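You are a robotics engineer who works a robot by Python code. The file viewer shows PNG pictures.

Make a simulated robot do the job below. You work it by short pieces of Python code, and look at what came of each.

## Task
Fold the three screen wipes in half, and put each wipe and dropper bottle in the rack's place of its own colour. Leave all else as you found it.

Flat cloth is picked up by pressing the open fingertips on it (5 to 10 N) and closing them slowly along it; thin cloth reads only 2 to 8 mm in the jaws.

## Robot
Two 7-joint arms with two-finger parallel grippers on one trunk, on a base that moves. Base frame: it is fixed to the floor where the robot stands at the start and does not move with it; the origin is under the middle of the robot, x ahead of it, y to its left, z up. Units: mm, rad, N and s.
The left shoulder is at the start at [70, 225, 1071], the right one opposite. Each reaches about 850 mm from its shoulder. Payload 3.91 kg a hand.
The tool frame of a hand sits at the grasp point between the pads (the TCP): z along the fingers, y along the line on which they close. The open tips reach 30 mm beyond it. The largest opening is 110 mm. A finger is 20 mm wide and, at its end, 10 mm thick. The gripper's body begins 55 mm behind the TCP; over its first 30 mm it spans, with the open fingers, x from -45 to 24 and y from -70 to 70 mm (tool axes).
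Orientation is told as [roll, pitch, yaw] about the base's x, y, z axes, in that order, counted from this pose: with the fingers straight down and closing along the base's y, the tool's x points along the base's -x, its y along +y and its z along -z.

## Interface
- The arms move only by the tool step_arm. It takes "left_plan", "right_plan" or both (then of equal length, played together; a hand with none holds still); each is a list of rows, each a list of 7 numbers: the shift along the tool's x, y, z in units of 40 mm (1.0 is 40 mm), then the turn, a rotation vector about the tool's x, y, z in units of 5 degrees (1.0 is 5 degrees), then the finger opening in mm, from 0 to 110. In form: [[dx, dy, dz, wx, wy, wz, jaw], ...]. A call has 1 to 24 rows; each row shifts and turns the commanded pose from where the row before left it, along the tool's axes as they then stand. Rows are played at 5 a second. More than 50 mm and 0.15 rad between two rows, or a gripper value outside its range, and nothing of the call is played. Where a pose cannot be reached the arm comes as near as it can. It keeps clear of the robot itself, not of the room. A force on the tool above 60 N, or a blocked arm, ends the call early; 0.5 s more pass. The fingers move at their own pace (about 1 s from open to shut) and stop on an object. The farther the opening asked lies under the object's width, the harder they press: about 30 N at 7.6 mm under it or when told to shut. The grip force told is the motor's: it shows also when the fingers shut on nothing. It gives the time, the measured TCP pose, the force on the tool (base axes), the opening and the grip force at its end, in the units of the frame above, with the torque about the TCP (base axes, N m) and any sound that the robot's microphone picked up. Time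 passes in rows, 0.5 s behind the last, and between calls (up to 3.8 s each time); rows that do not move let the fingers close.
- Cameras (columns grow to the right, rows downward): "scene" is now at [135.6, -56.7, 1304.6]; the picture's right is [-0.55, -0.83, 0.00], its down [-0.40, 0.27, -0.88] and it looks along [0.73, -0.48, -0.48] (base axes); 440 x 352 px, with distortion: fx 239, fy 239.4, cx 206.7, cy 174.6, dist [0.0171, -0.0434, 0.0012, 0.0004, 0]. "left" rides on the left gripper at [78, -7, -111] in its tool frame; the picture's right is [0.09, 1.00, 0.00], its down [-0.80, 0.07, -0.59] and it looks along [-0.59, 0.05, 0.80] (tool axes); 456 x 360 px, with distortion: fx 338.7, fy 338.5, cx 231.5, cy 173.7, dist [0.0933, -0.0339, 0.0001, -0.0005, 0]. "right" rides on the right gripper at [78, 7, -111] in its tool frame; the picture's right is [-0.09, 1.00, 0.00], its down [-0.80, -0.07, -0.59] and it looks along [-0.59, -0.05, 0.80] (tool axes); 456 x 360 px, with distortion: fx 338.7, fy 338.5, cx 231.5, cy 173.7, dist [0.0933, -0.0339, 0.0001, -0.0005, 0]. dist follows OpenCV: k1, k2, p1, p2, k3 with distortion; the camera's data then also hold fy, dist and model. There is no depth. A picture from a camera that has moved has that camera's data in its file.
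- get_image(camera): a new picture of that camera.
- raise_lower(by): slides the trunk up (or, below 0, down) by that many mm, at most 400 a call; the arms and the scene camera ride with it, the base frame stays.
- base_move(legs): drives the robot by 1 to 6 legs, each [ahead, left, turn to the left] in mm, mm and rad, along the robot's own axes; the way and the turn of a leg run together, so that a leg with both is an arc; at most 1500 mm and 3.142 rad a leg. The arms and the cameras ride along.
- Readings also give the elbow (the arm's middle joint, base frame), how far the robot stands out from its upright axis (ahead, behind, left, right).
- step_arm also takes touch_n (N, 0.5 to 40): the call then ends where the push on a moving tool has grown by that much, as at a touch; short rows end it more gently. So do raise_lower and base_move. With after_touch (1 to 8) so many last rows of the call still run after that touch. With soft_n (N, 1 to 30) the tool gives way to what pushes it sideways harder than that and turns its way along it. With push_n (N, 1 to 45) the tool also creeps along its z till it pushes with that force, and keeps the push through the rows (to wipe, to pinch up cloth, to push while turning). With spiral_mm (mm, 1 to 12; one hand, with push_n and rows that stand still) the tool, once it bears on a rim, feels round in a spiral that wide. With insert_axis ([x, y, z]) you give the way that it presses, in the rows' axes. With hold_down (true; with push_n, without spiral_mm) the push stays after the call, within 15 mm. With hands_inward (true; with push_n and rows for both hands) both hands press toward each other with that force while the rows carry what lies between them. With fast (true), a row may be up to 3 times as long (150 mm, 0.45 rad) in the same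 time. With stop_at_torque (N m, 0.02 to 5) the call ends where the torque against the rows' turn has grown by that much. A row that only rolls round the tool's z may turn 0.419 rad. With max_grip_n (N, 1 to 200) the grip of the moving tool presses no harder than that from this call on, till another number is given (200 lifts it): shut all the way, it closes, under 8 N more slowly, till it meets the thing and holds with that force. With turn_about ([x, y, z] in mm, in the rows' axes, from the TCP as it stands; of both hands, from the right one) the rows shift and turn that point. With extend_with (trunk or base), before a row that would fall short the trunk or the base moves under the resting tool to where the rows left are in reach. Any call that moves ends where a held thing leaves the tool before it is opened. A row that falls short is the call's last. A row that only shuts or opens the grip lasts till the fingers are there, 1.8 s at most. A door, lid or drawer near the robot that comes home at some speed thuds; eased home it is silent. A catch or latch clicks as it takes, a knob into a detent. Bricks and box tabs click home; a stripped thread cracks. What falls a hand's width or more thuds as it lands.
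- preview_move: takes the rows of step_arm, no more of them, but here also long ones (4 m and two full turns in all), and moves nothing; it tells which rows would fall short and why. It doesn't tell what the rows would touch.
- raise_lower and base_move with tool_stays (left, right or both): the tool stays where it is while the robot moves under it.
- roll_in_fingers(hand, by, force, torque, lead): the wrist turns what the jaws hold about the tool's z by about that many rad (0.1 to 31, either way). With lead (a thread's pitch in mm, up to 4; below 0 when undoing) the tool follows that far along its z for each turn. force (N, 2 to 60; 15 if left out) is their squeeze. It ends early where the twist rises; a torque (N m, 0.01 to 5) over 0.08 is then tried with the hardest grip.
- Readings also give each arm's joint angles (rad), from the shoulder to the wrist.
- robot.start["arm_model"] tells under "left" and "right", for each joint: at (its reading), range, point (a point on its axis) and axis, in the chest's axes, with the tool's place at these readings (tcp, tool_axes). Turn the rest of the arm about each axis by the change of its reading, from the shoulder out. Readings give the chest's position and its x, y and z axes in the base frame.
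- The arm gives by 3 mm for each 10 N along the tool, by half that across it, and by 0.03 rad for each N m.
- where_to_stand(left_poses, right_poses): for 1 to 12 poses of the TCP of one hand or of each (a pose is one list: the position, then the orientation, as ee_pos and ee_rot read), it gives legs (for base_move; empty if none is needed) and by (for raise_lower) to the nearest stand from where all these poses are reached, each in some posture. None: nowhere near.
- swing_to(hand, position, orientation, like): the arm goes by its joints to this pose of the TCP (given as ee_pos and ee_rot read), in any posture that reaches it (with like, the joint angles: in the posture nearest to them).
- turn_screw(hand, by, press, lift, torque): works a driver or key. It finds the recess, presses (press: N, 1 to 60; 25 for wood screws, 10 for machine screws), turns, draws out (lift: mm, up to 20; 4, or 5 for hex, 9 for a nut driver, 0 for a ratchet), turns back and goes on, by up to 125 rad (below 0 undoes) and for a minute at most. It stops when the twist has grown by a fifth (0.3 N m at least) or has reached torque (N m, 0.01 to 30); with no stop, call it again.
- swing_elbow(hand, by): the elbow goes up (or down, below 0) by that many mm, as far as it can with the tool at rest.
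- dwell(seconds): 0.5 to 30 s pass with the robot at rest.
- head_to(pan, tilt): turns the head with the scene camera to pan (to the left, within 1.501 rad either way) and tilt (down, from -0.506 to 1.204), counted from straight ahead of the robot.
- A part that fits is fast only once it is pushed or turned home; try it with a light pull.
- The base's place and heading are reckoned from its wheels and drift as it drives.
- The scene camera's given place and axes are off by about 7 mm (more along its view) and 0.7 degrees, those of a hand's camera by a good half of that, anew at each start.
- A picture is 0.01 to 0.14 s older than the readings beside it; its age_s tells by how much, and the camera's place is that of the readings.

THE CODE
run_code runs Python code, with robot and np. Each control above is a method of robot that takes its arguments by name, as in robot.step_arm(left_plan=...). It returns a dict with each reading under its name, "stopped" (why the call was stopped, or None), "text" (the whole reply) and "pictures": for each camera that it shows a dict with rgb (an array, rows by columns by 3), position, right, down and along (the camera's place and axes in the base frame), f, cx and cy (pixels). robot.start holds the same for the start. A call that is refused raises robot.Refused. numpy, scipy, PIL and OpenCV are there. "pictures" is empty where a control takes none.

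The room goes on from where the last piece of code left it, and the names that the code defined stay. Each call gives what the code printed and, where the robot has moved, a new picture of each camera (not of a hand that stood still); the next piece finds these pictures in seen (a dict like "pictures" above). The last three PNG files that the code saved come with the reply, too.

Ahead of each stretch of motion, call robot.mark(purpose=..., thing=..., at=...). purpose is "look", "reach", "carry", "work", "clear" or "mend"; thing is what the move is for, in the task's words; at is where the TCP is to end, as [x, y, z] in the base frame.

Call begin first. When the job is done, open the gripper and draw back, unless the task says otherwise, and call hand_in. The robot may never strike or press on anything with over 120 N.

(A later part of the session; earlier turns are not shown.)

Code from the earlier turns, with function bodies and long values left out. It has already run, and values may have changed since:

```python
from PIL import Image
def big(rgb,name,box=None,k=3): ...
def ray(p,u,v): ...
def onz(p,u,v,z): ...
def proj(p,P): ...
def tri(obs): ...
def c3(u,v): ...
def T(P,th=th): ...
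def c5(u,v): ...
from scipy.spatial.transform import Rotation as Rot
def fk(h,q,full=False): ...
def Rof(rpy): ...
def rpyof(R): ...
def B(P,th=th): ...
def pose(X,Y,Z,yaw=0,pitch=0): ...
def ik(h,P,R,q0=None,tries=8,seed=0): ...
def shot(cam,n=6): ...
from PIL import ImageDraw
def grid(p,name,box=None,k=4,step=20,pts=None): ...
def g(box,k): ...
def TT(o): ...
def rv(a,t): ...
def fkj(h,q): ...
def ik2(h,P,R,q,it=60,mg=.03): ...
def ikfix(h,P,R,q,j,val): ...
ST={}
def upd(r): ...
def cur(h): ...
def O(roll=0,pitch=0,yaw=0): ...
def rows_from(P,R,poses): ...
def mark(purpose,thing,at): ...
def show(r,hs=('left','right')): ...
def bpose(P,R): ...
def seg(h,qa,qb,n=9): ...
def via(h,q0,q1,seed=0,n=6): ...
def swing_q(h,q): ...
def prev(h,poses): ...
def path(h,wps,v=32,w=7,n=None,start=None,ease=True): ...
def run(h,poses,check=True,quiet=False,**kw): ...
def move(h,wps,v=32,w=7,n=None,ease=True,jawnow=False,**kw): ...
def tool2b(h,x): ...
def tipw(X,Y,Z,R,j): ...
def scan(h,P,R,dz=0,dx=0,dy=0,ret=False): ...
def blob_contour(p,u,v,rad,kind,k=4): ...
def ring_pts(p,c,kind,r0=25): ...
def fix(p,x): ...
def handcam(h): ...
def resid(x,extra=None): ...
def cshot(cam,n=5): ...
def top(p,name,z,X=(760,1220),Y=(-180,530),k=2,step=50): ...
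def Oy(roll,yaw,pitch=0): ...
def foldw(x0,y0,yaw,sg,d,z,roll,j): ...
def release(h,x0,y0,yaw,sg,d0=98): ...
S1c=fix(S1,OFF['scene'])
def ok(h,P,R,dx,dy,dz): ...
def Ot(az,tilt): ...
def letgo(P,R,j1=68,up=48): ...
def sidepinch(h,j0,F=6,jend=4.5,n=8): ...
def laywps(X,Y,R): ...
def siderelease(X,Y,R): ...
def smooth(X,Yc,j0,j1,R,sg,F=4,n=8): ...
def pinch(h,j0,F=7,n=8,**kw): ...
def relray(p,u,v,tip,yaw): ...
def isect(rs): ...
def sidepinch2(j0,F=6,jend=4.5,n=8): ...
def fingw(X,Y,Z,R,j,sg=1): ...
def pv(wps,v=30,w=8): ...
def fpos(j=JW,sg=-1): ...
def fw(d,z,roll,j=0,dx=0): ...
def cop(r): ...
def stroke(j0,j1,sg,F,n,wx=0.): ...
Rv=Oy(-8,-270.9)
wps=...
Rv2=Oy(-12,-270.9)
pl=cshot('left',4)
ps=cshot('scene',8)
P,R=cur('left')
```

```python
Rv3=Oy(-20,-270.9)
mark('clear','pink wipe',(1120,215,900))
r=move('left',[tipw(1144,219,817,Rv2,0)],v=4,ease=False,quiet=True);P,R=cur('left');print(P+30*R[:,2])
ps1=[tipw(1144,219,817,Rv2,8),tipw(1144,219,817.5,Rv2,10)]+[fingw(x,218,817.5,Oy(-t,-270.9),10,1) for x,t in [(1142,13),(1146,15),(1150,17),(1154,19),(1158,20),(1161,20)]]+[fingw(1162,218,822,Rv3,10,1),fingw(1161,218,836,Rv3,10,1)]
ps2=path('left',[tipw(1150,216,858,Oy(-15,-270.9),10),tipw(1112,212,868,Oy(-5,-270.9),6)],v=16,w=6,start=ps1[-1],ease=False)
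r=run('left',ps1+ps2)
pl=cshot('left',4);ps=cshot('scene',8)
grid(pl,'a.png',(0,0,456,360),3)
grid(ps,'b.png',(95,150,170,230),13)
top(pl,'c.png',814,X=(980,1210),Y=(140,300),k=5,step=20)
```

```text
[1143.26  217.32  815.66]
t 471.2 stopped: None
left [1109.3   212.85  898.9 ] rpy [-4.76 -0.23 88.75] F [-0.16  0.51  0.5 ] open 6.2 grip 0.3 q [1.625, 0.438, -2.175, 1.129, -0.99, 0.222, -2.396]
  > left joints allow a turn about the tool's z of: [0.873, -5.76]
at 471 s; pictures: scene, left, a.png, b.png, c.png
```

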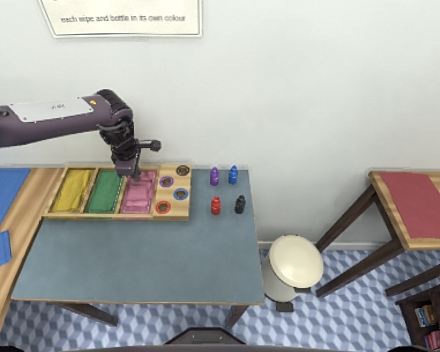

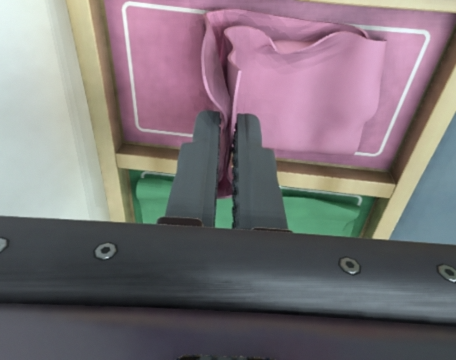

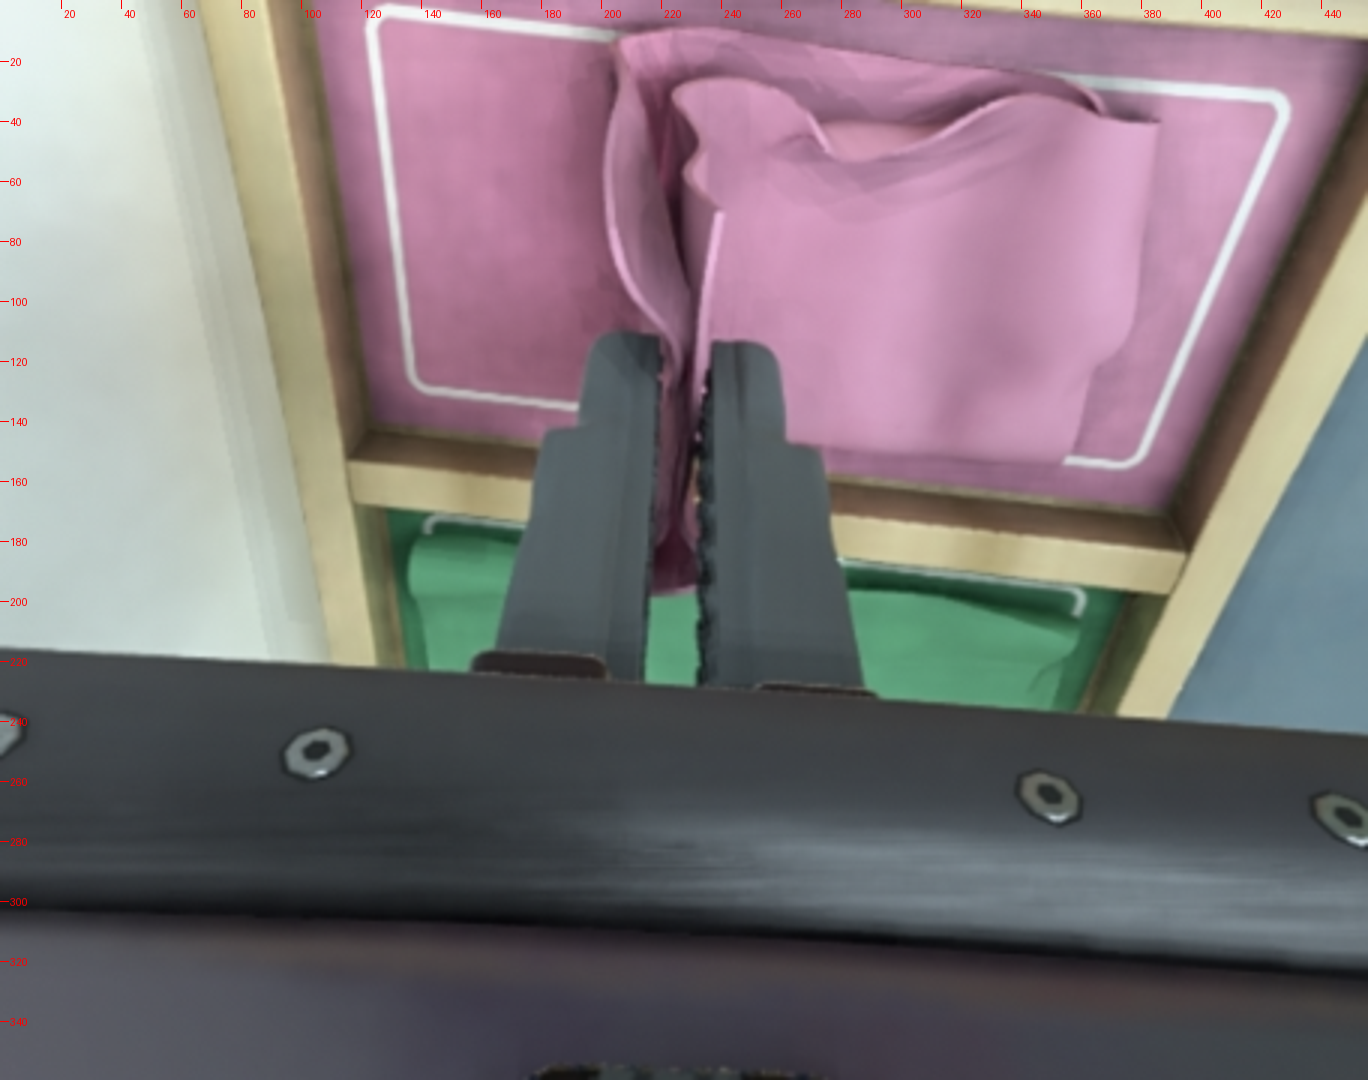

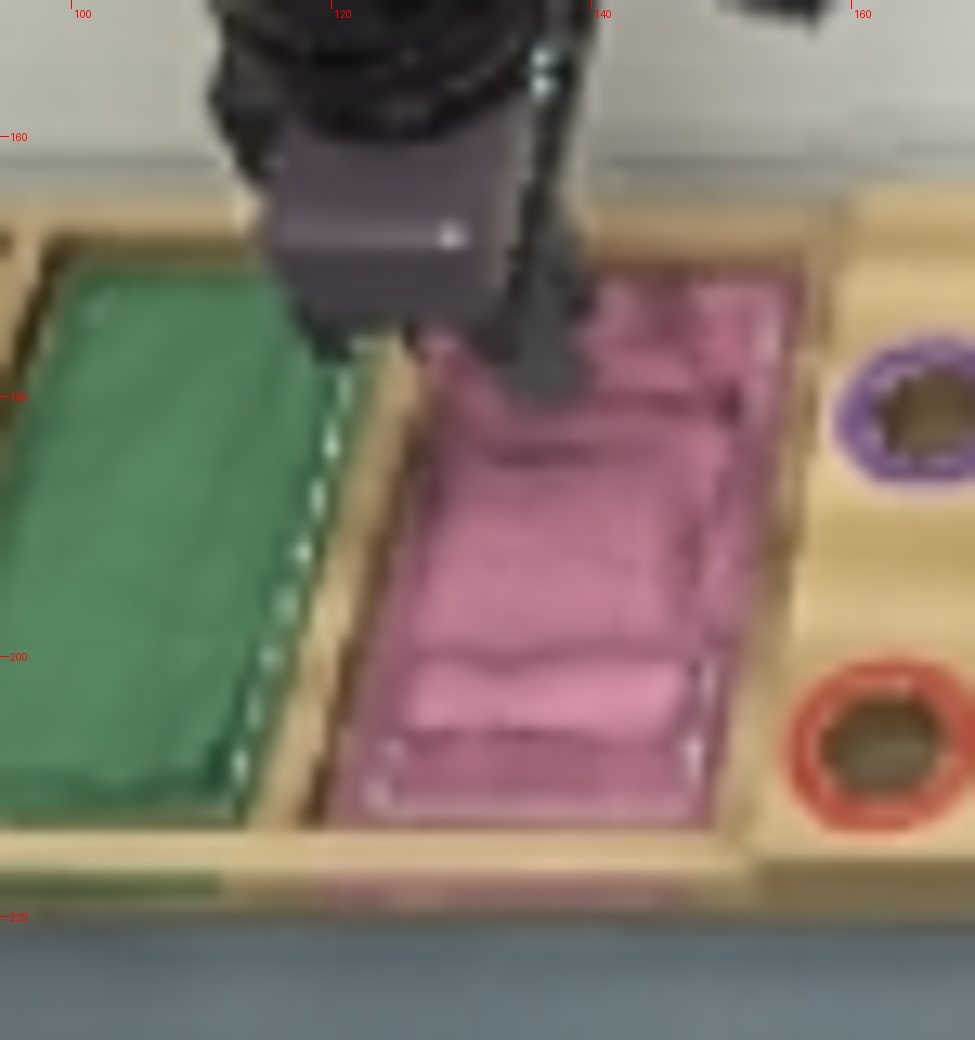

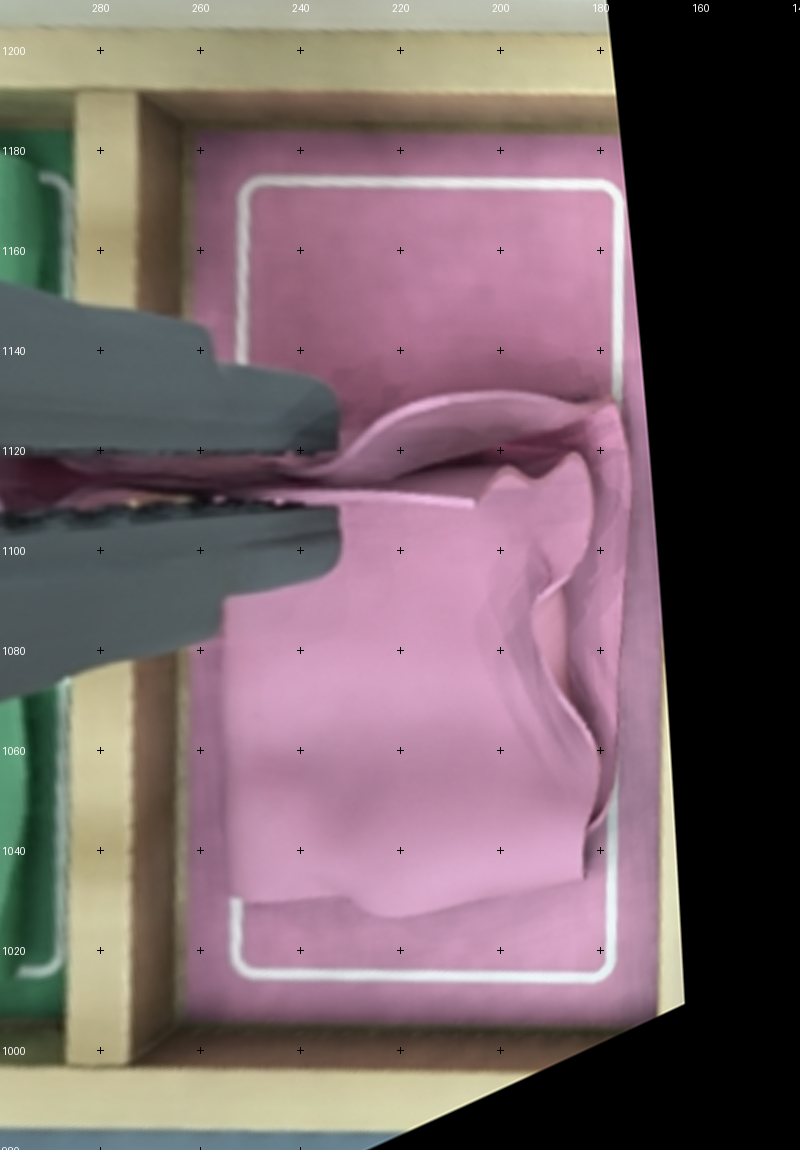

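```python
mark('mend','pink wipe',(1146,217,850))
r=move('left',[tipw(1132,215,846,Oy(-10,-270.9),6),tipw(1148,217,828,Rv2,6),tipw(1152,217,820,Rv2,6)],v=9,w=4,quiet=True);P,R=cur('left');print(P+30*R[:,2])
ps1=[tipw(1152,217,820.5,Rv2,20),tipw(1152,217,821,Rv2,30),tipw(1152,217,821,Rv2,30),tipw(1151,217,828,Rv2,30),tipw(1149,217,840,Rv2,30),tipw(1146,217,852,Rv2,30),tipw(1141,216,860,Oy(-10,-270.9),30),tipw(1132,215,863,Oy(-8,-270.9),24),tipw(1124,214,863,Oy(-6,-270.9),14)]
r=run('left',ps1)
pl=cshot('left',4);ps=cshot('scene',8)
grid(pl,'a.png',(0,0,456,360),3)
top(pl,'c.png',814,X=(980,1210),Y=(140,300),k=5,step=20)
```

```text
[1151.53  217.79  819.66]
t 481.1 stopped: None
left [1122.13  213.24  893.6 ] rpy [-6.13  0.4  89.27] F [ 0.05 -0.22  0.5 ] open 14.2 grip 0.0 q [1.602, 0.417, -2.173, 1.07, -0.963, 0.229, -2.407]
  > left joints allow a turn about the tool's z of: [0.873, -6.283]
at 481 s; pictures: scene, left, a.png, c.png
```

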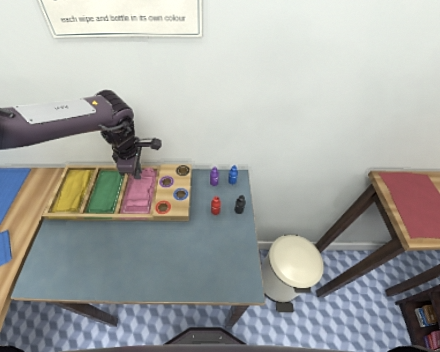

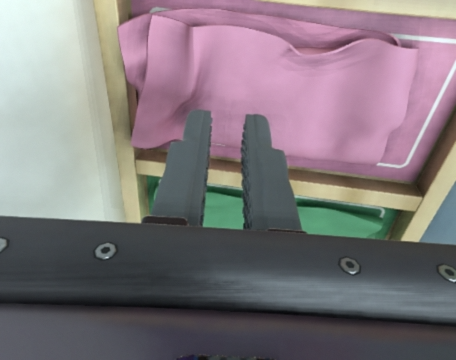

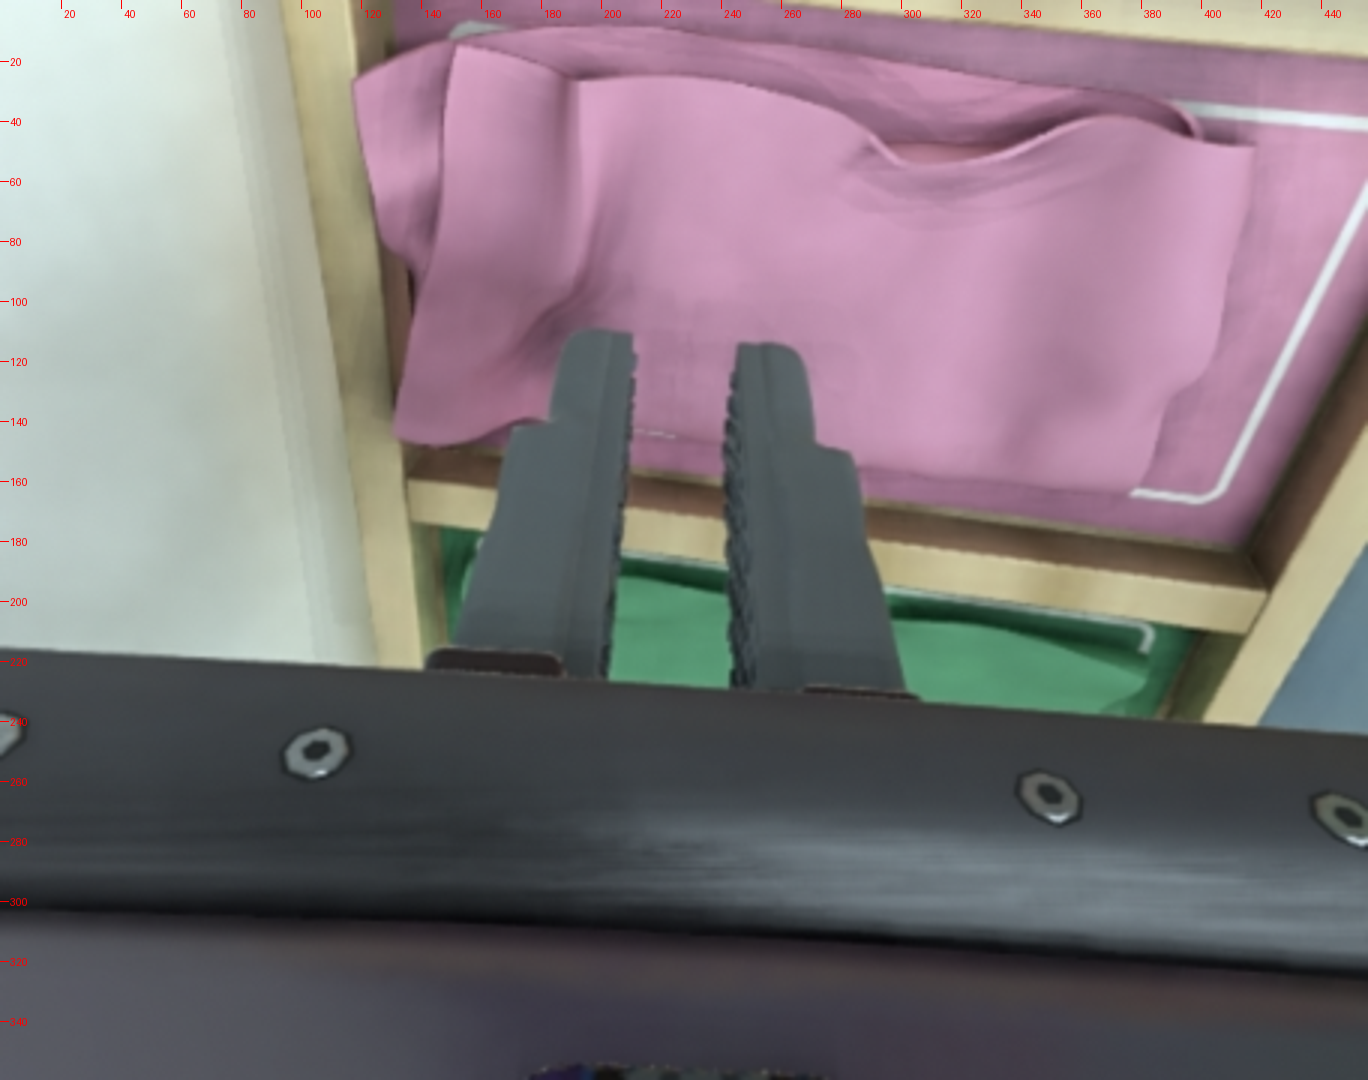

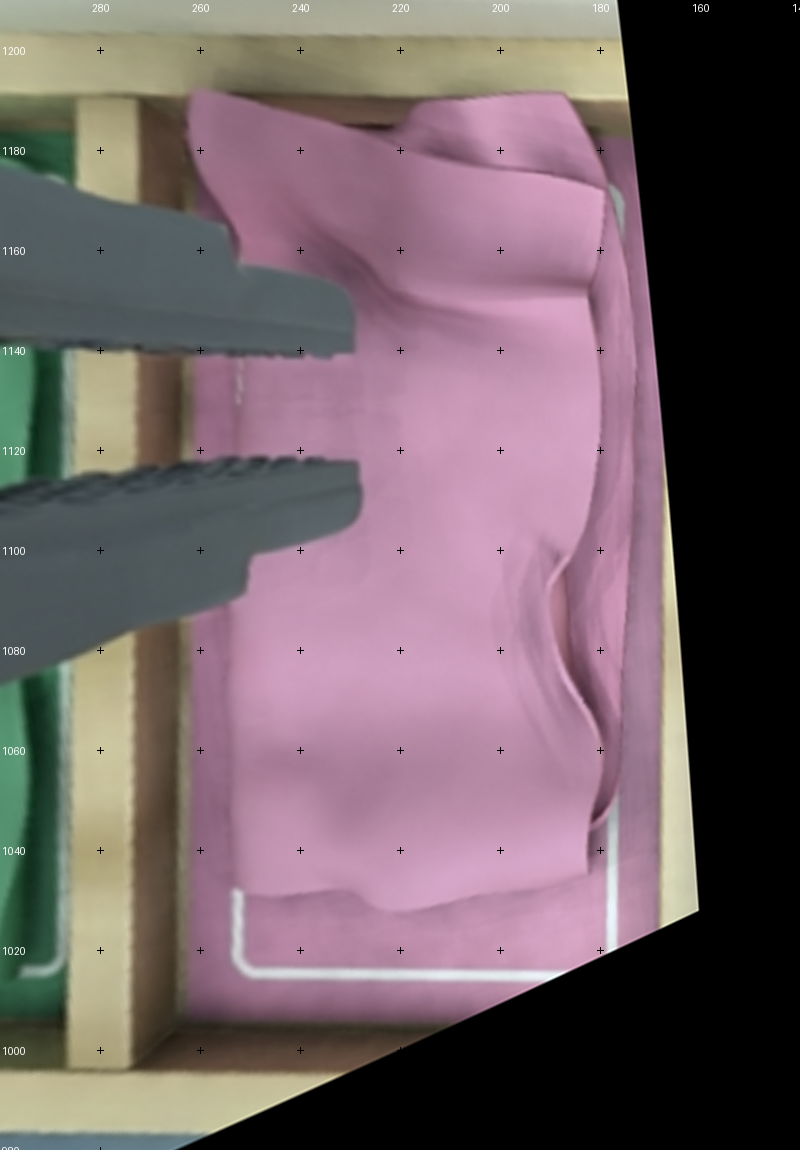

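```python
Rs=Oy(-2,-270.9)
mark('work','pink wipe',(1114,224,843))
r=move('left',[tipw(1106,222,842,Rs,55),tipw(1101.5,224,826,Rs,55)],v=10,w=4,jawnow=True,quiet=True)
r=move('left',[tipw(1101.5,224,810,Rs,55)],v=6,ease=False,touch_n=3)
r=stroke(55,69,-1,4,4)
r=stroke(69,108,1,4,7)
pl0=cshot('left',3);grid(pl0,'b.png',(0,0,456,360),2)
P,R=cur('left')
mark('clear','pink wipe',(1090,200,905))
r=move('left',[tipw(P[0],P[1],832,Rs,108),tipw(1102,214,862,Oy(0,-270.9),108),tipw(1092,200,876,Oy(0,-262),100)],v=14,w=5)
pl=cshot('left',4);ps=cshot('scene',8)
grid(pl,'a.png',(0,0,456,360),3)
top(pl,'c.png',814,X=(980,1210),Y=(140,300),k=5,step=20)
```

```text
t 484.1 stopped: stopped in row 3 (left hand): the force on the tool changed by as much as was asked; the commanded pose now lies on the row's line, as far along as the tool got
left [1098.2  223.8  844.9] rpy [-1.78  0.06 89.09] F [-0.23 -0.83  1.3 ] open 54.7 grip 0.2 q [1.508, 0.387, -2.203, 0.991, -0.941, 0.267, -2.435]
  > left joints allow a turn about the tool's z of: [0.698, -6.283]
  > stopped in row 3 (left hand): the force on the tool changed by as much as was asked; the commanded pose now lies on the row's line, as far along as the tool got
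t 485.7 stopped: None
left [1092.81  223.93  844.4 ] rpy [-1.66 -0.11 89.09] F [1.25 0.37 3.8 ] open 69.0 grip 0.1 q [1.513, 0.403, -2.199, 1.026, -0.944, 0.253, -2.424]
  > left joints allow a turn about the tool's z of: [0.698, -6.283]
(array([-0.4, -1.4, -3.8]), np.float64(43.4))
t 488.6 stopped: None
left [1111.88  224.1   845.9 ] rpy [-1.72  0.   89.09] F [ 1.58 -0.52  2.3 ] open 107.8 grip 0.0 q [1.492, 0.339, -2.217, 0.895, -0.946, 0.318, -2.459]
  > left joints allow a turn about the tool's z of: [0.698, -6.283]
(array([ 0.5, -1.7, -2.3]), np.float64(115.4))
t 491.2 stopped: None
left [1091.99  198.64  904.5 ] rpy [-0.29  0.   97.92] F [ 0.59 -1.2  -0.5 ] open 99.8 grip 0.1 q [1.616, 0.414, -2.126, 1.119, -1.091, 0.257, -2.244]
  > left joints allow a turn about the tool's z of: [1.047, -5.585]
at 491 s; pictures: scene, left, b.png, a.png, c.png
```

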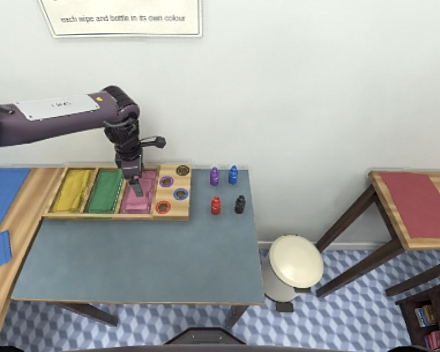

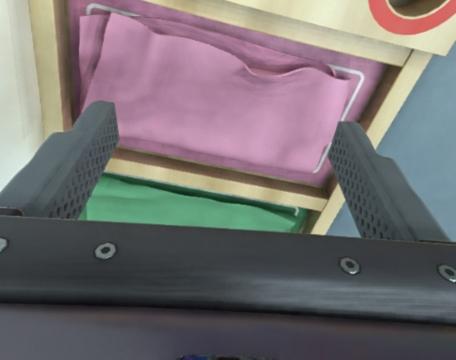

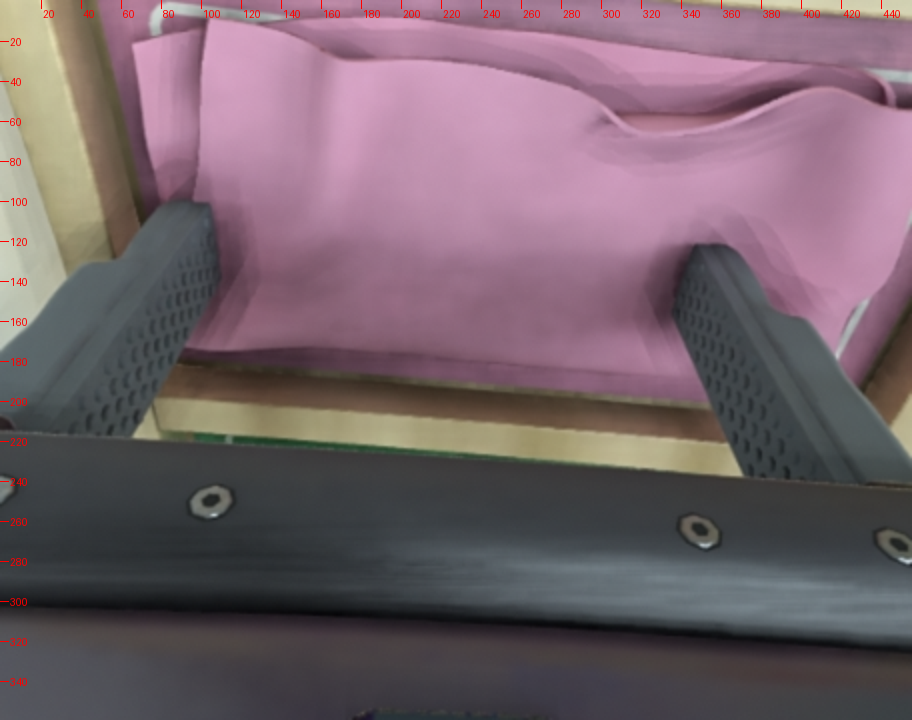

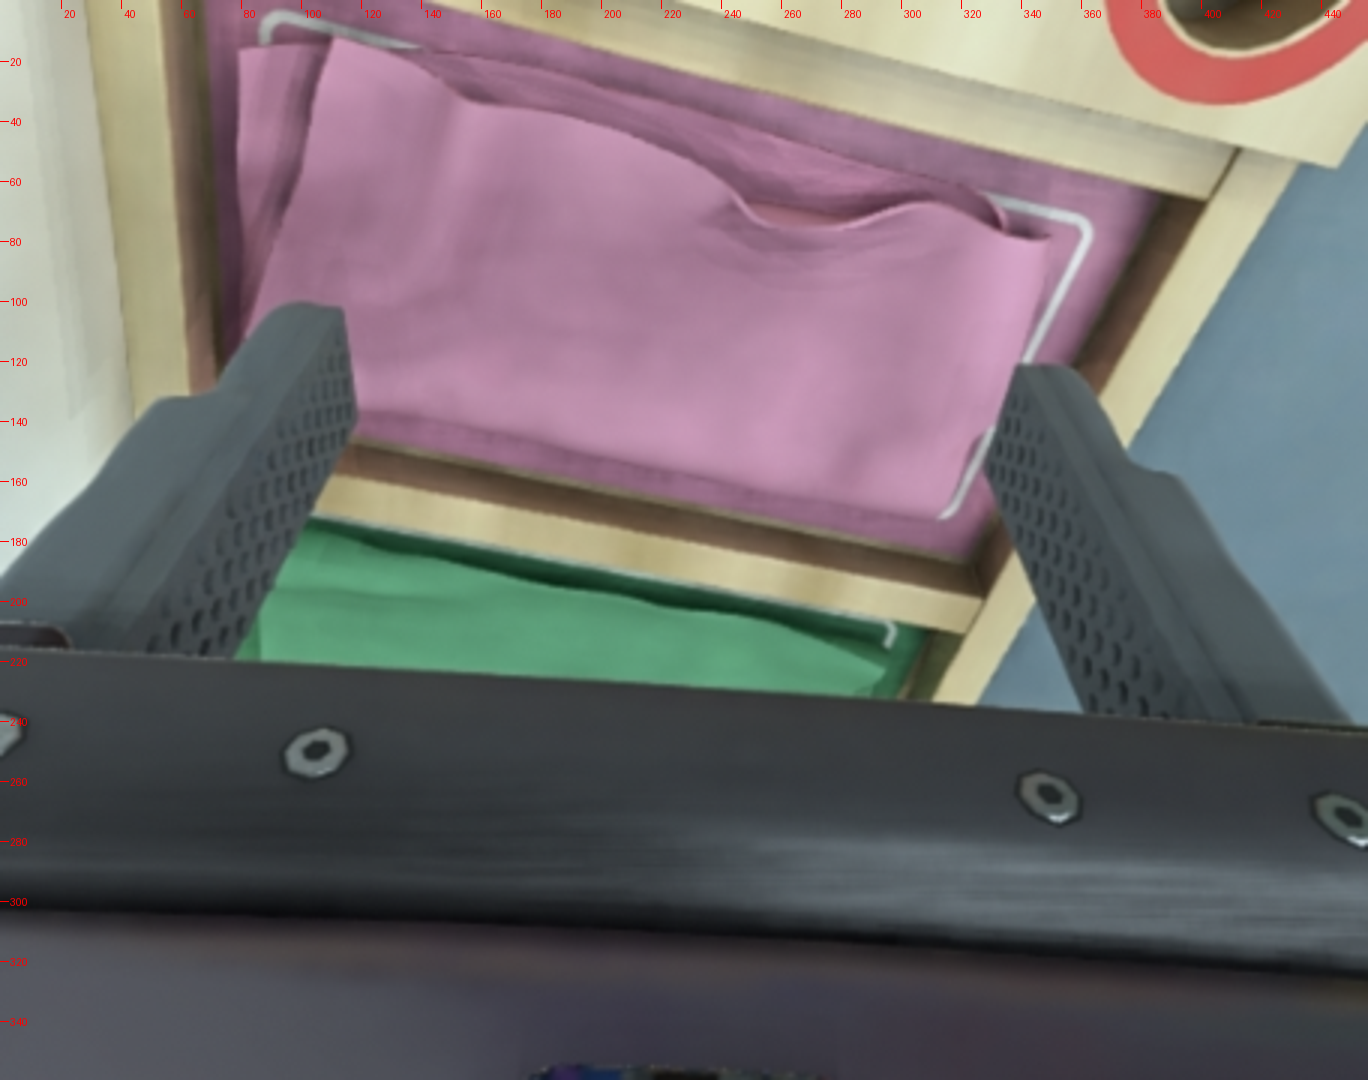

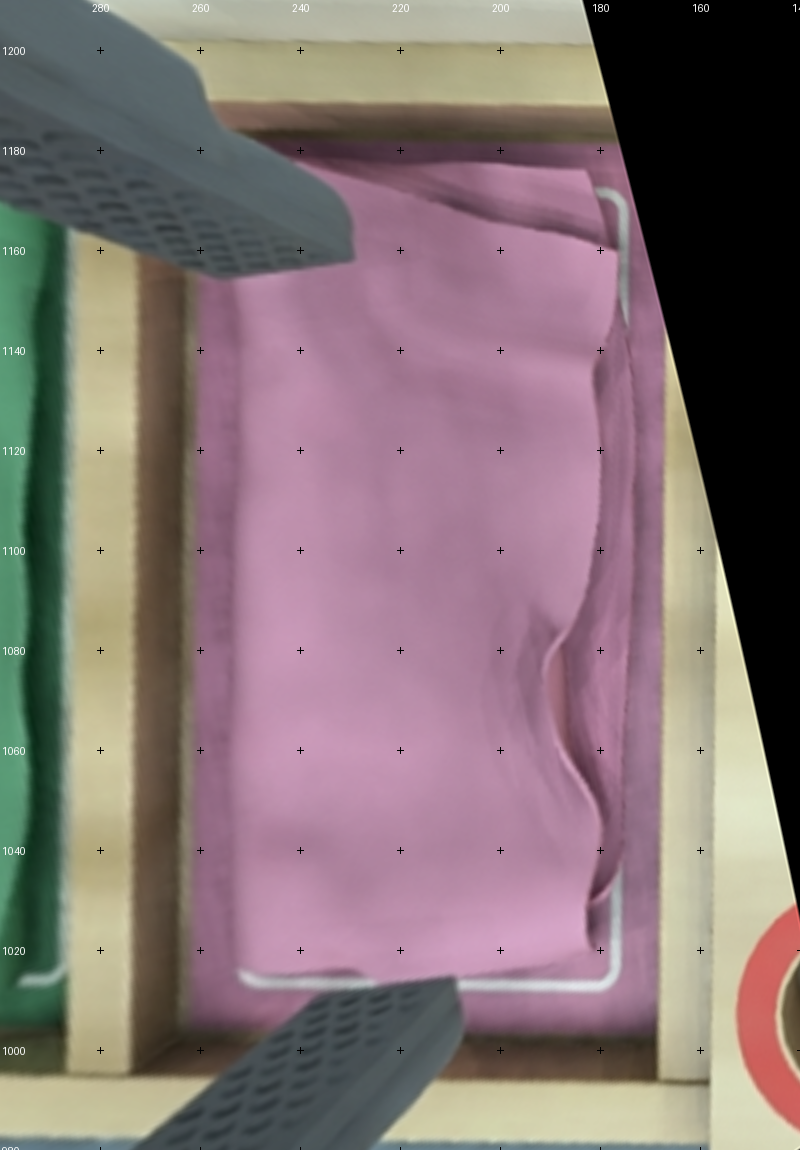

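```python
def Ob(az,tilt): return Ot(az,tilt)@Rot.from_euler('z',180,degrees=True).as_matrix()
Rb_=Ob(-25,35)
BOT={'red':(1025,-42),'black':(1028,-120),'purple':(1140,-41),'blue':(1147,-105)}
HOL={'red':(1019,124),'blue':(1068.5,71),'purple':(1119,123),'black':(1168,70)}
def gw(X,Y,Z,R,j,s=12): 
    "waypoint by the pad point s mm behind the fingertips"
    return (np.array([X,Y,Z],float)-(30-s)*R[:,2],R,j)
wps=[gw(1050,60,940,Ob(-55,18),60)]
for c in ('black','purple','blue','red'):
    wps+=[gw(*BOT[c],930,Rb_,44),gw(*BOT[c],842,Rb_,44),gw(*HOL[c],930,Rb_,44),gw(*HOL[c],852,Rb_,44)]
prev('left',wps)
grid(S1c,'a.png',(270,100,350,180),14)
grid(ps,'b.png',(195,155,260,220),14)
```

```text
every row is in reach
at 491 s; pictures: scene, a.png, b.png
```

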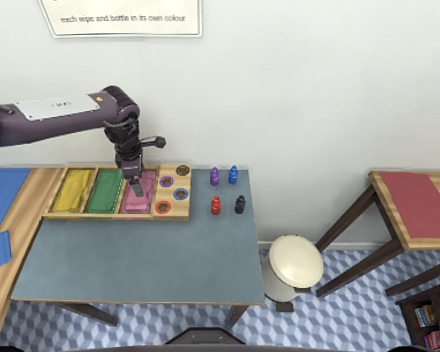

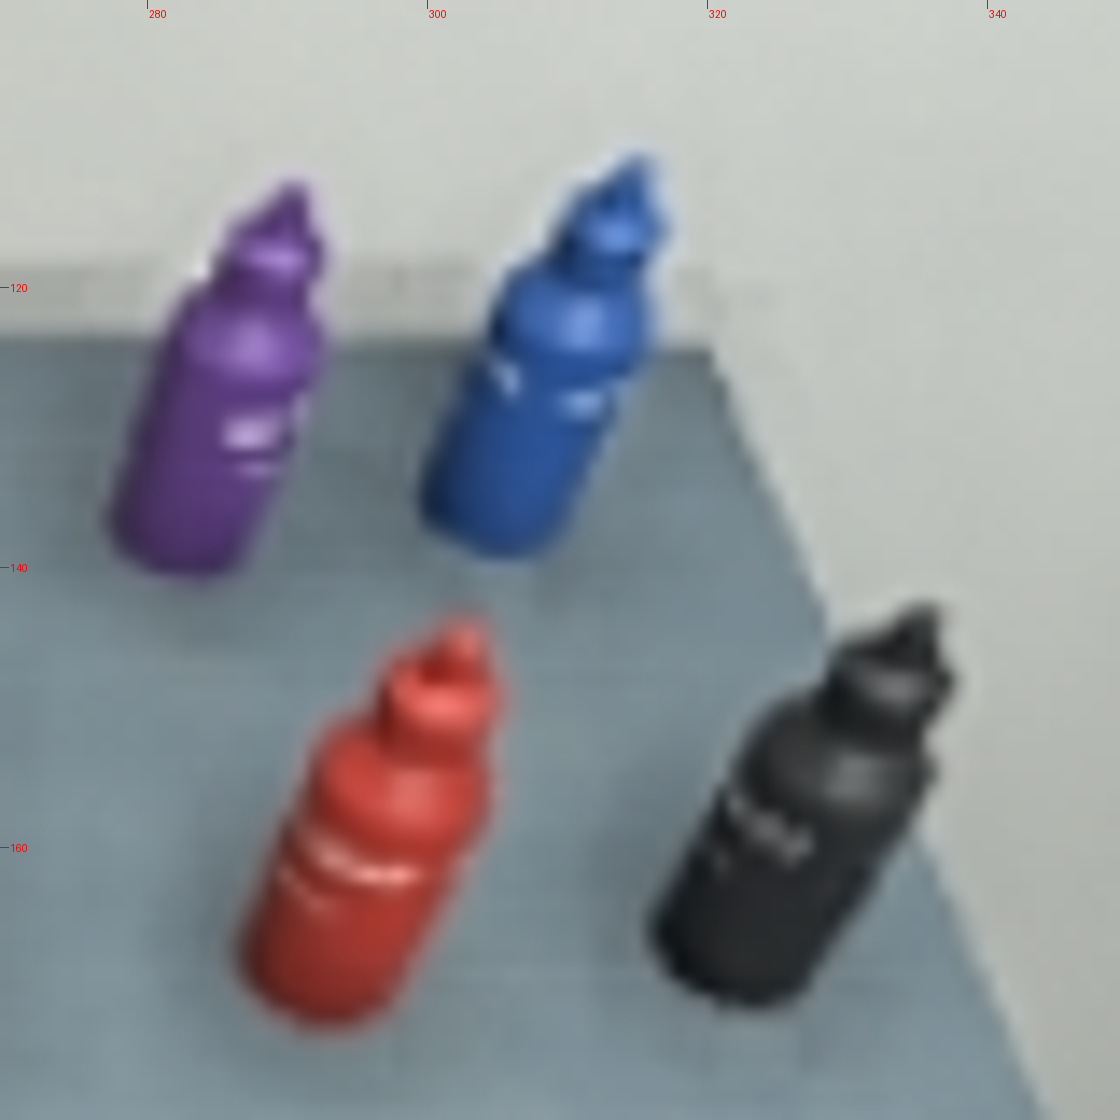

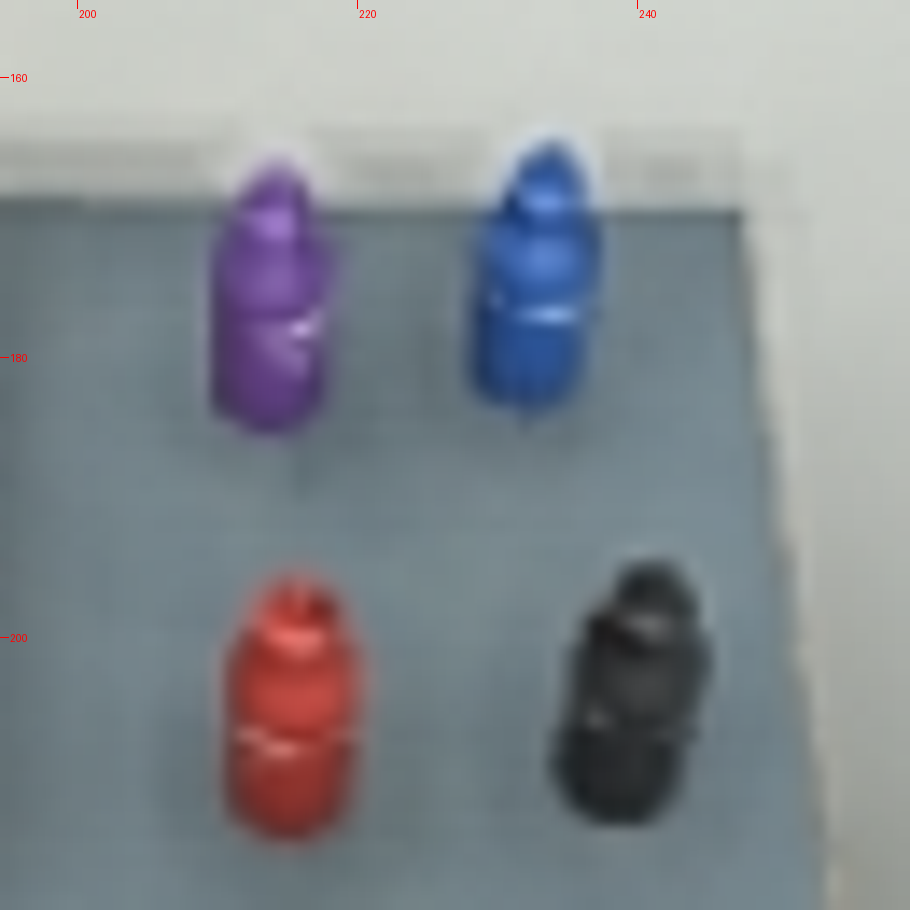

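```python
for nm,a,b_ in [('red',(302.3,143.6),(215.7,195.2)),('black',(335.3,142.6),(241,194.5)),('purple',(290,112.6),(214,165.8)),('blue',(315,110.6),(233.5,164.5))]:
    print(nm,TT([(S1c,*a),(ps,*b_)]))
def drawb(p,name,box,k,XY,prof,z0=800):
    im=Image.fromarray(p['rgb']).crop(box).resize(((box[2]-box[0])*k,(box[3]-box[1])*k),Image.BICUBIC);d=ImageDraw.Draw(im)
    a=np.linspace(0,2*np.pi,40)
    for (X,Y) in XY:
        for (h,r_) in prof:
            q=(proj(p,[B([X+r_*np.cos(t),Y+r_*np.sin(t),z0+h]) for t in a])+.5-box[:2])*k
            d.line([tuple(x) for x in q],fill='yellow')
    im.save(name)
PROF=[(0,13.5),(56,13.5),(77,8.5),(92,2.5)]
drawb(S1c,'a.png',(270,100,350,180),14,BOT.values(),PROF)
```

```text
red (array([1029.09,  -41.93,  885.62]), [0.3, 0.3])
black (array([1030.31, -118.14,  887.5 ]), [0.3, 0.3])
purple (array([1146.2 ,  -40.01,  883.2 ]), [0.7, 0.7])
blue (array([1147.71, -104.43,  888.26]), [0.5, 0.5])
at 491 s; pictures: a.png
```

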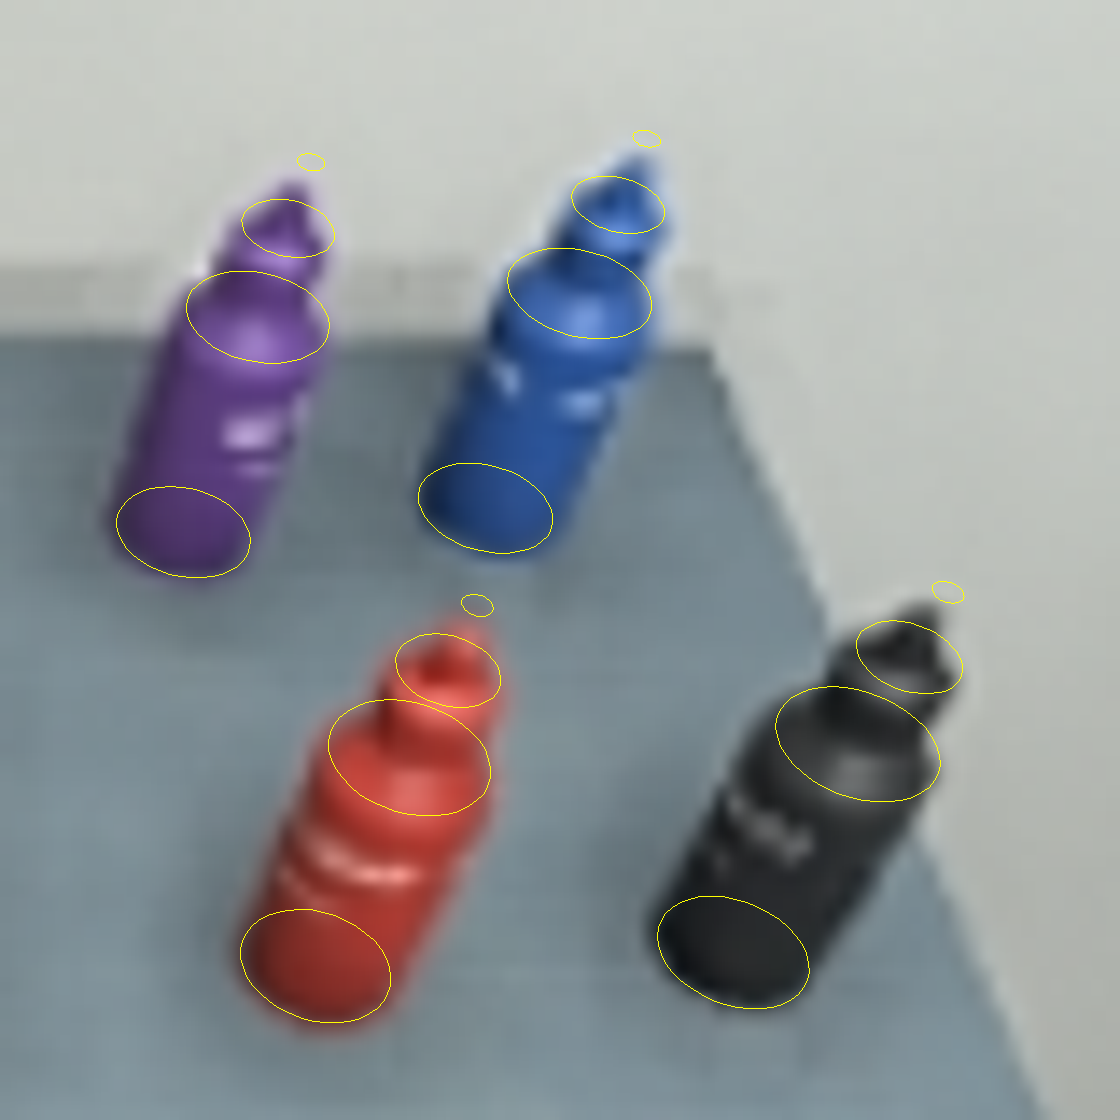

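```python
mark('reach','black dropper bottle',gw(1028,-119,845,Rb_,46,10)[0])
r=move('left',[gw(1062,120,925,Ob(-62,12),80,10),gw(1030,-20,945,Ob(-38,28),55,10),gw(1027,-105,928,Rb_,46,10),gw(1028,-119,906,Rb_,46,10)],v=30,w=7)
pl=cshot('left',5)
PROF=[(0,14),(50,14),(73,9),(86,2.2)]
drawb(pl,'a.png',(0,0,456,360),3,BOT.values(),PROF)
print(T(pl['position']),T(r['left_elbow']))
```

```text
t 495.0 stopped: None
left [1018.66 -111.    922.3 ] rpy [  0.4   34.95 155.27] F [0.11 0.34 0.5 ] open 45.9 grip 0.0 q [1.353, 0.143, -1.789, 1.513, -0.855, -0.661, -0.834]
  > left joints allow a turn about the tool's z of: [2.793, -5.061]
[1021.26 -108.21 1056.03] [ 864.08  237.91 1220.3 ]
at 495 s; pictures: scene, left, a.png
```

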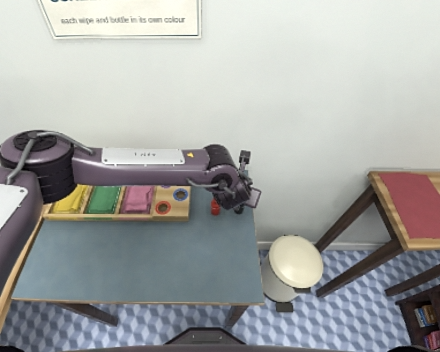

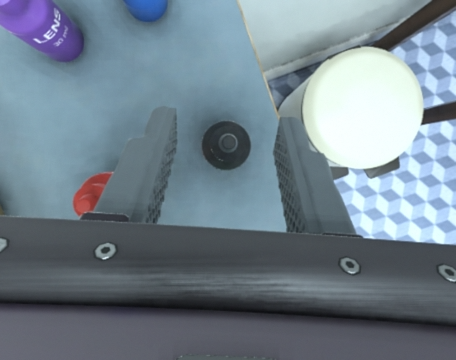

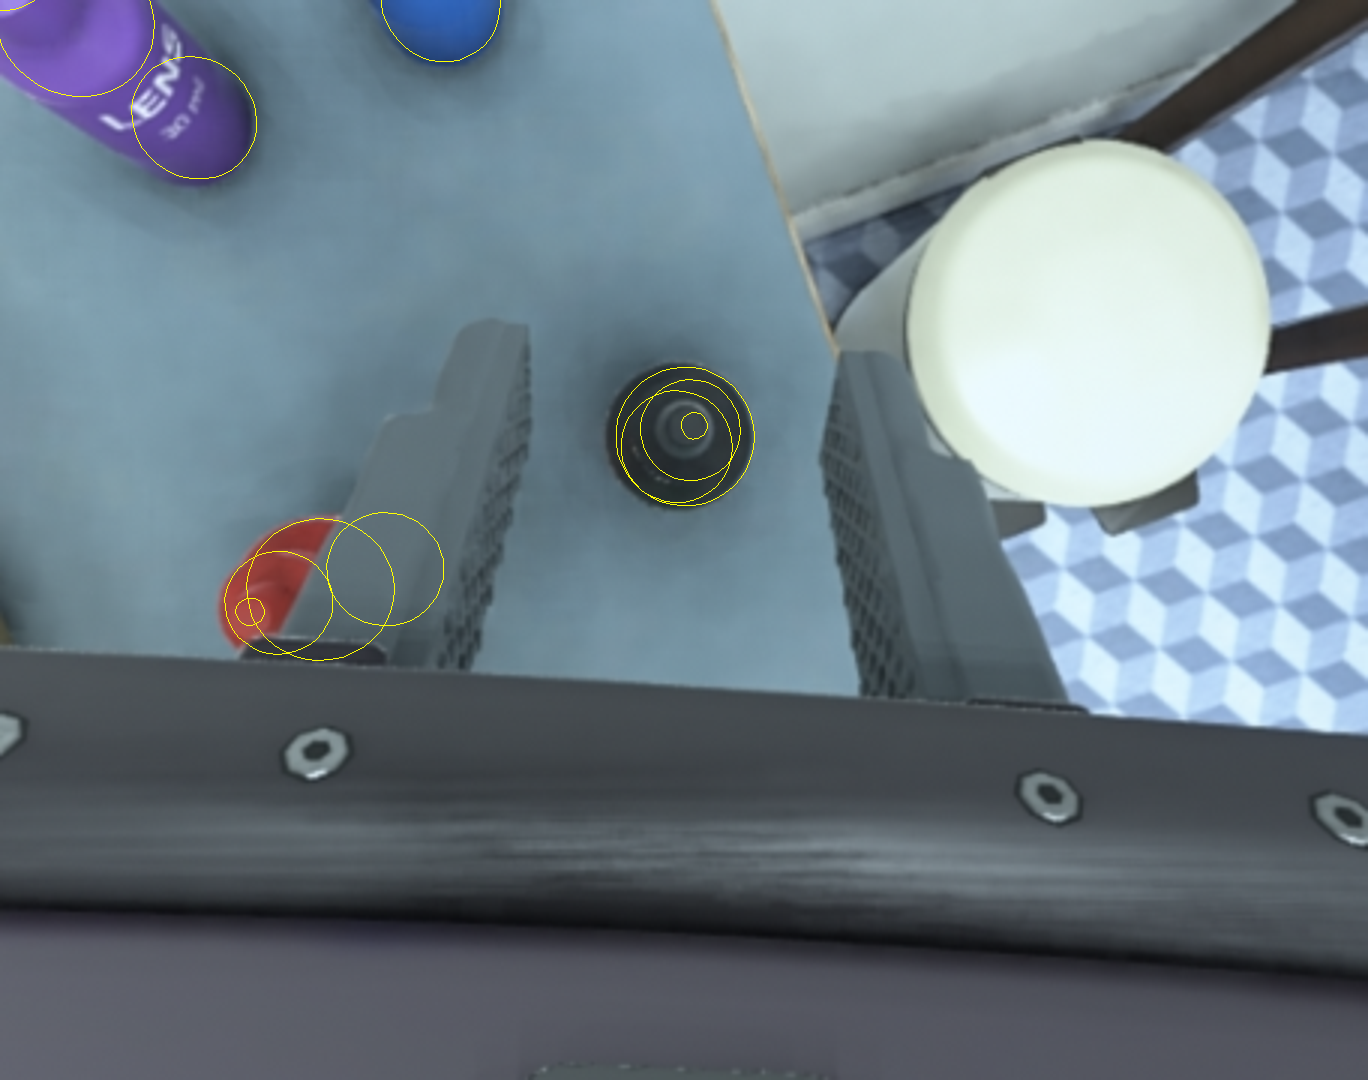

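```python
c=T(onz(pl,226.3,144.7,850));print(c)
r=move('left',[gw(c[0],c[1],870,Rb_,46,10),gw(c[0],c[1],845,Rb_,46,10)],v=16,w=5,quiet=True)
def padp(s=10):
    P,R=cur('left');return P+(30-s)*R[:,2]
print(padp())
r=robot.step_arm(left_plan=[[0,0,0,0,0,0,0.]],max_grip_n=15);ST['left_jaw']=0;show(r,['left'])
pl=cshot('left',5)
p_=padp();drawb(pl,'a.png',(120,40,340,230),6,[p_[:2]],PROF)
```

```text
[1028.57 -119.15  850.  ]
[1028.04 -122.34  845.22]
t 498.2 stopped: None
left [1017.14 -116.75  862.9 ] rpy [ -0.17  34.78 154.93] F [ 0.37  0.17 -0.6 ] open 28.8 grip 14.0 q [1.271, 0.087, -1.888, 1.384, -0.689, -0.661, -0.927]
  > left joints allow a turn about the tool's z of: [2.793, -4.189]
at 498 s; pictures: scene, left, a.png
```

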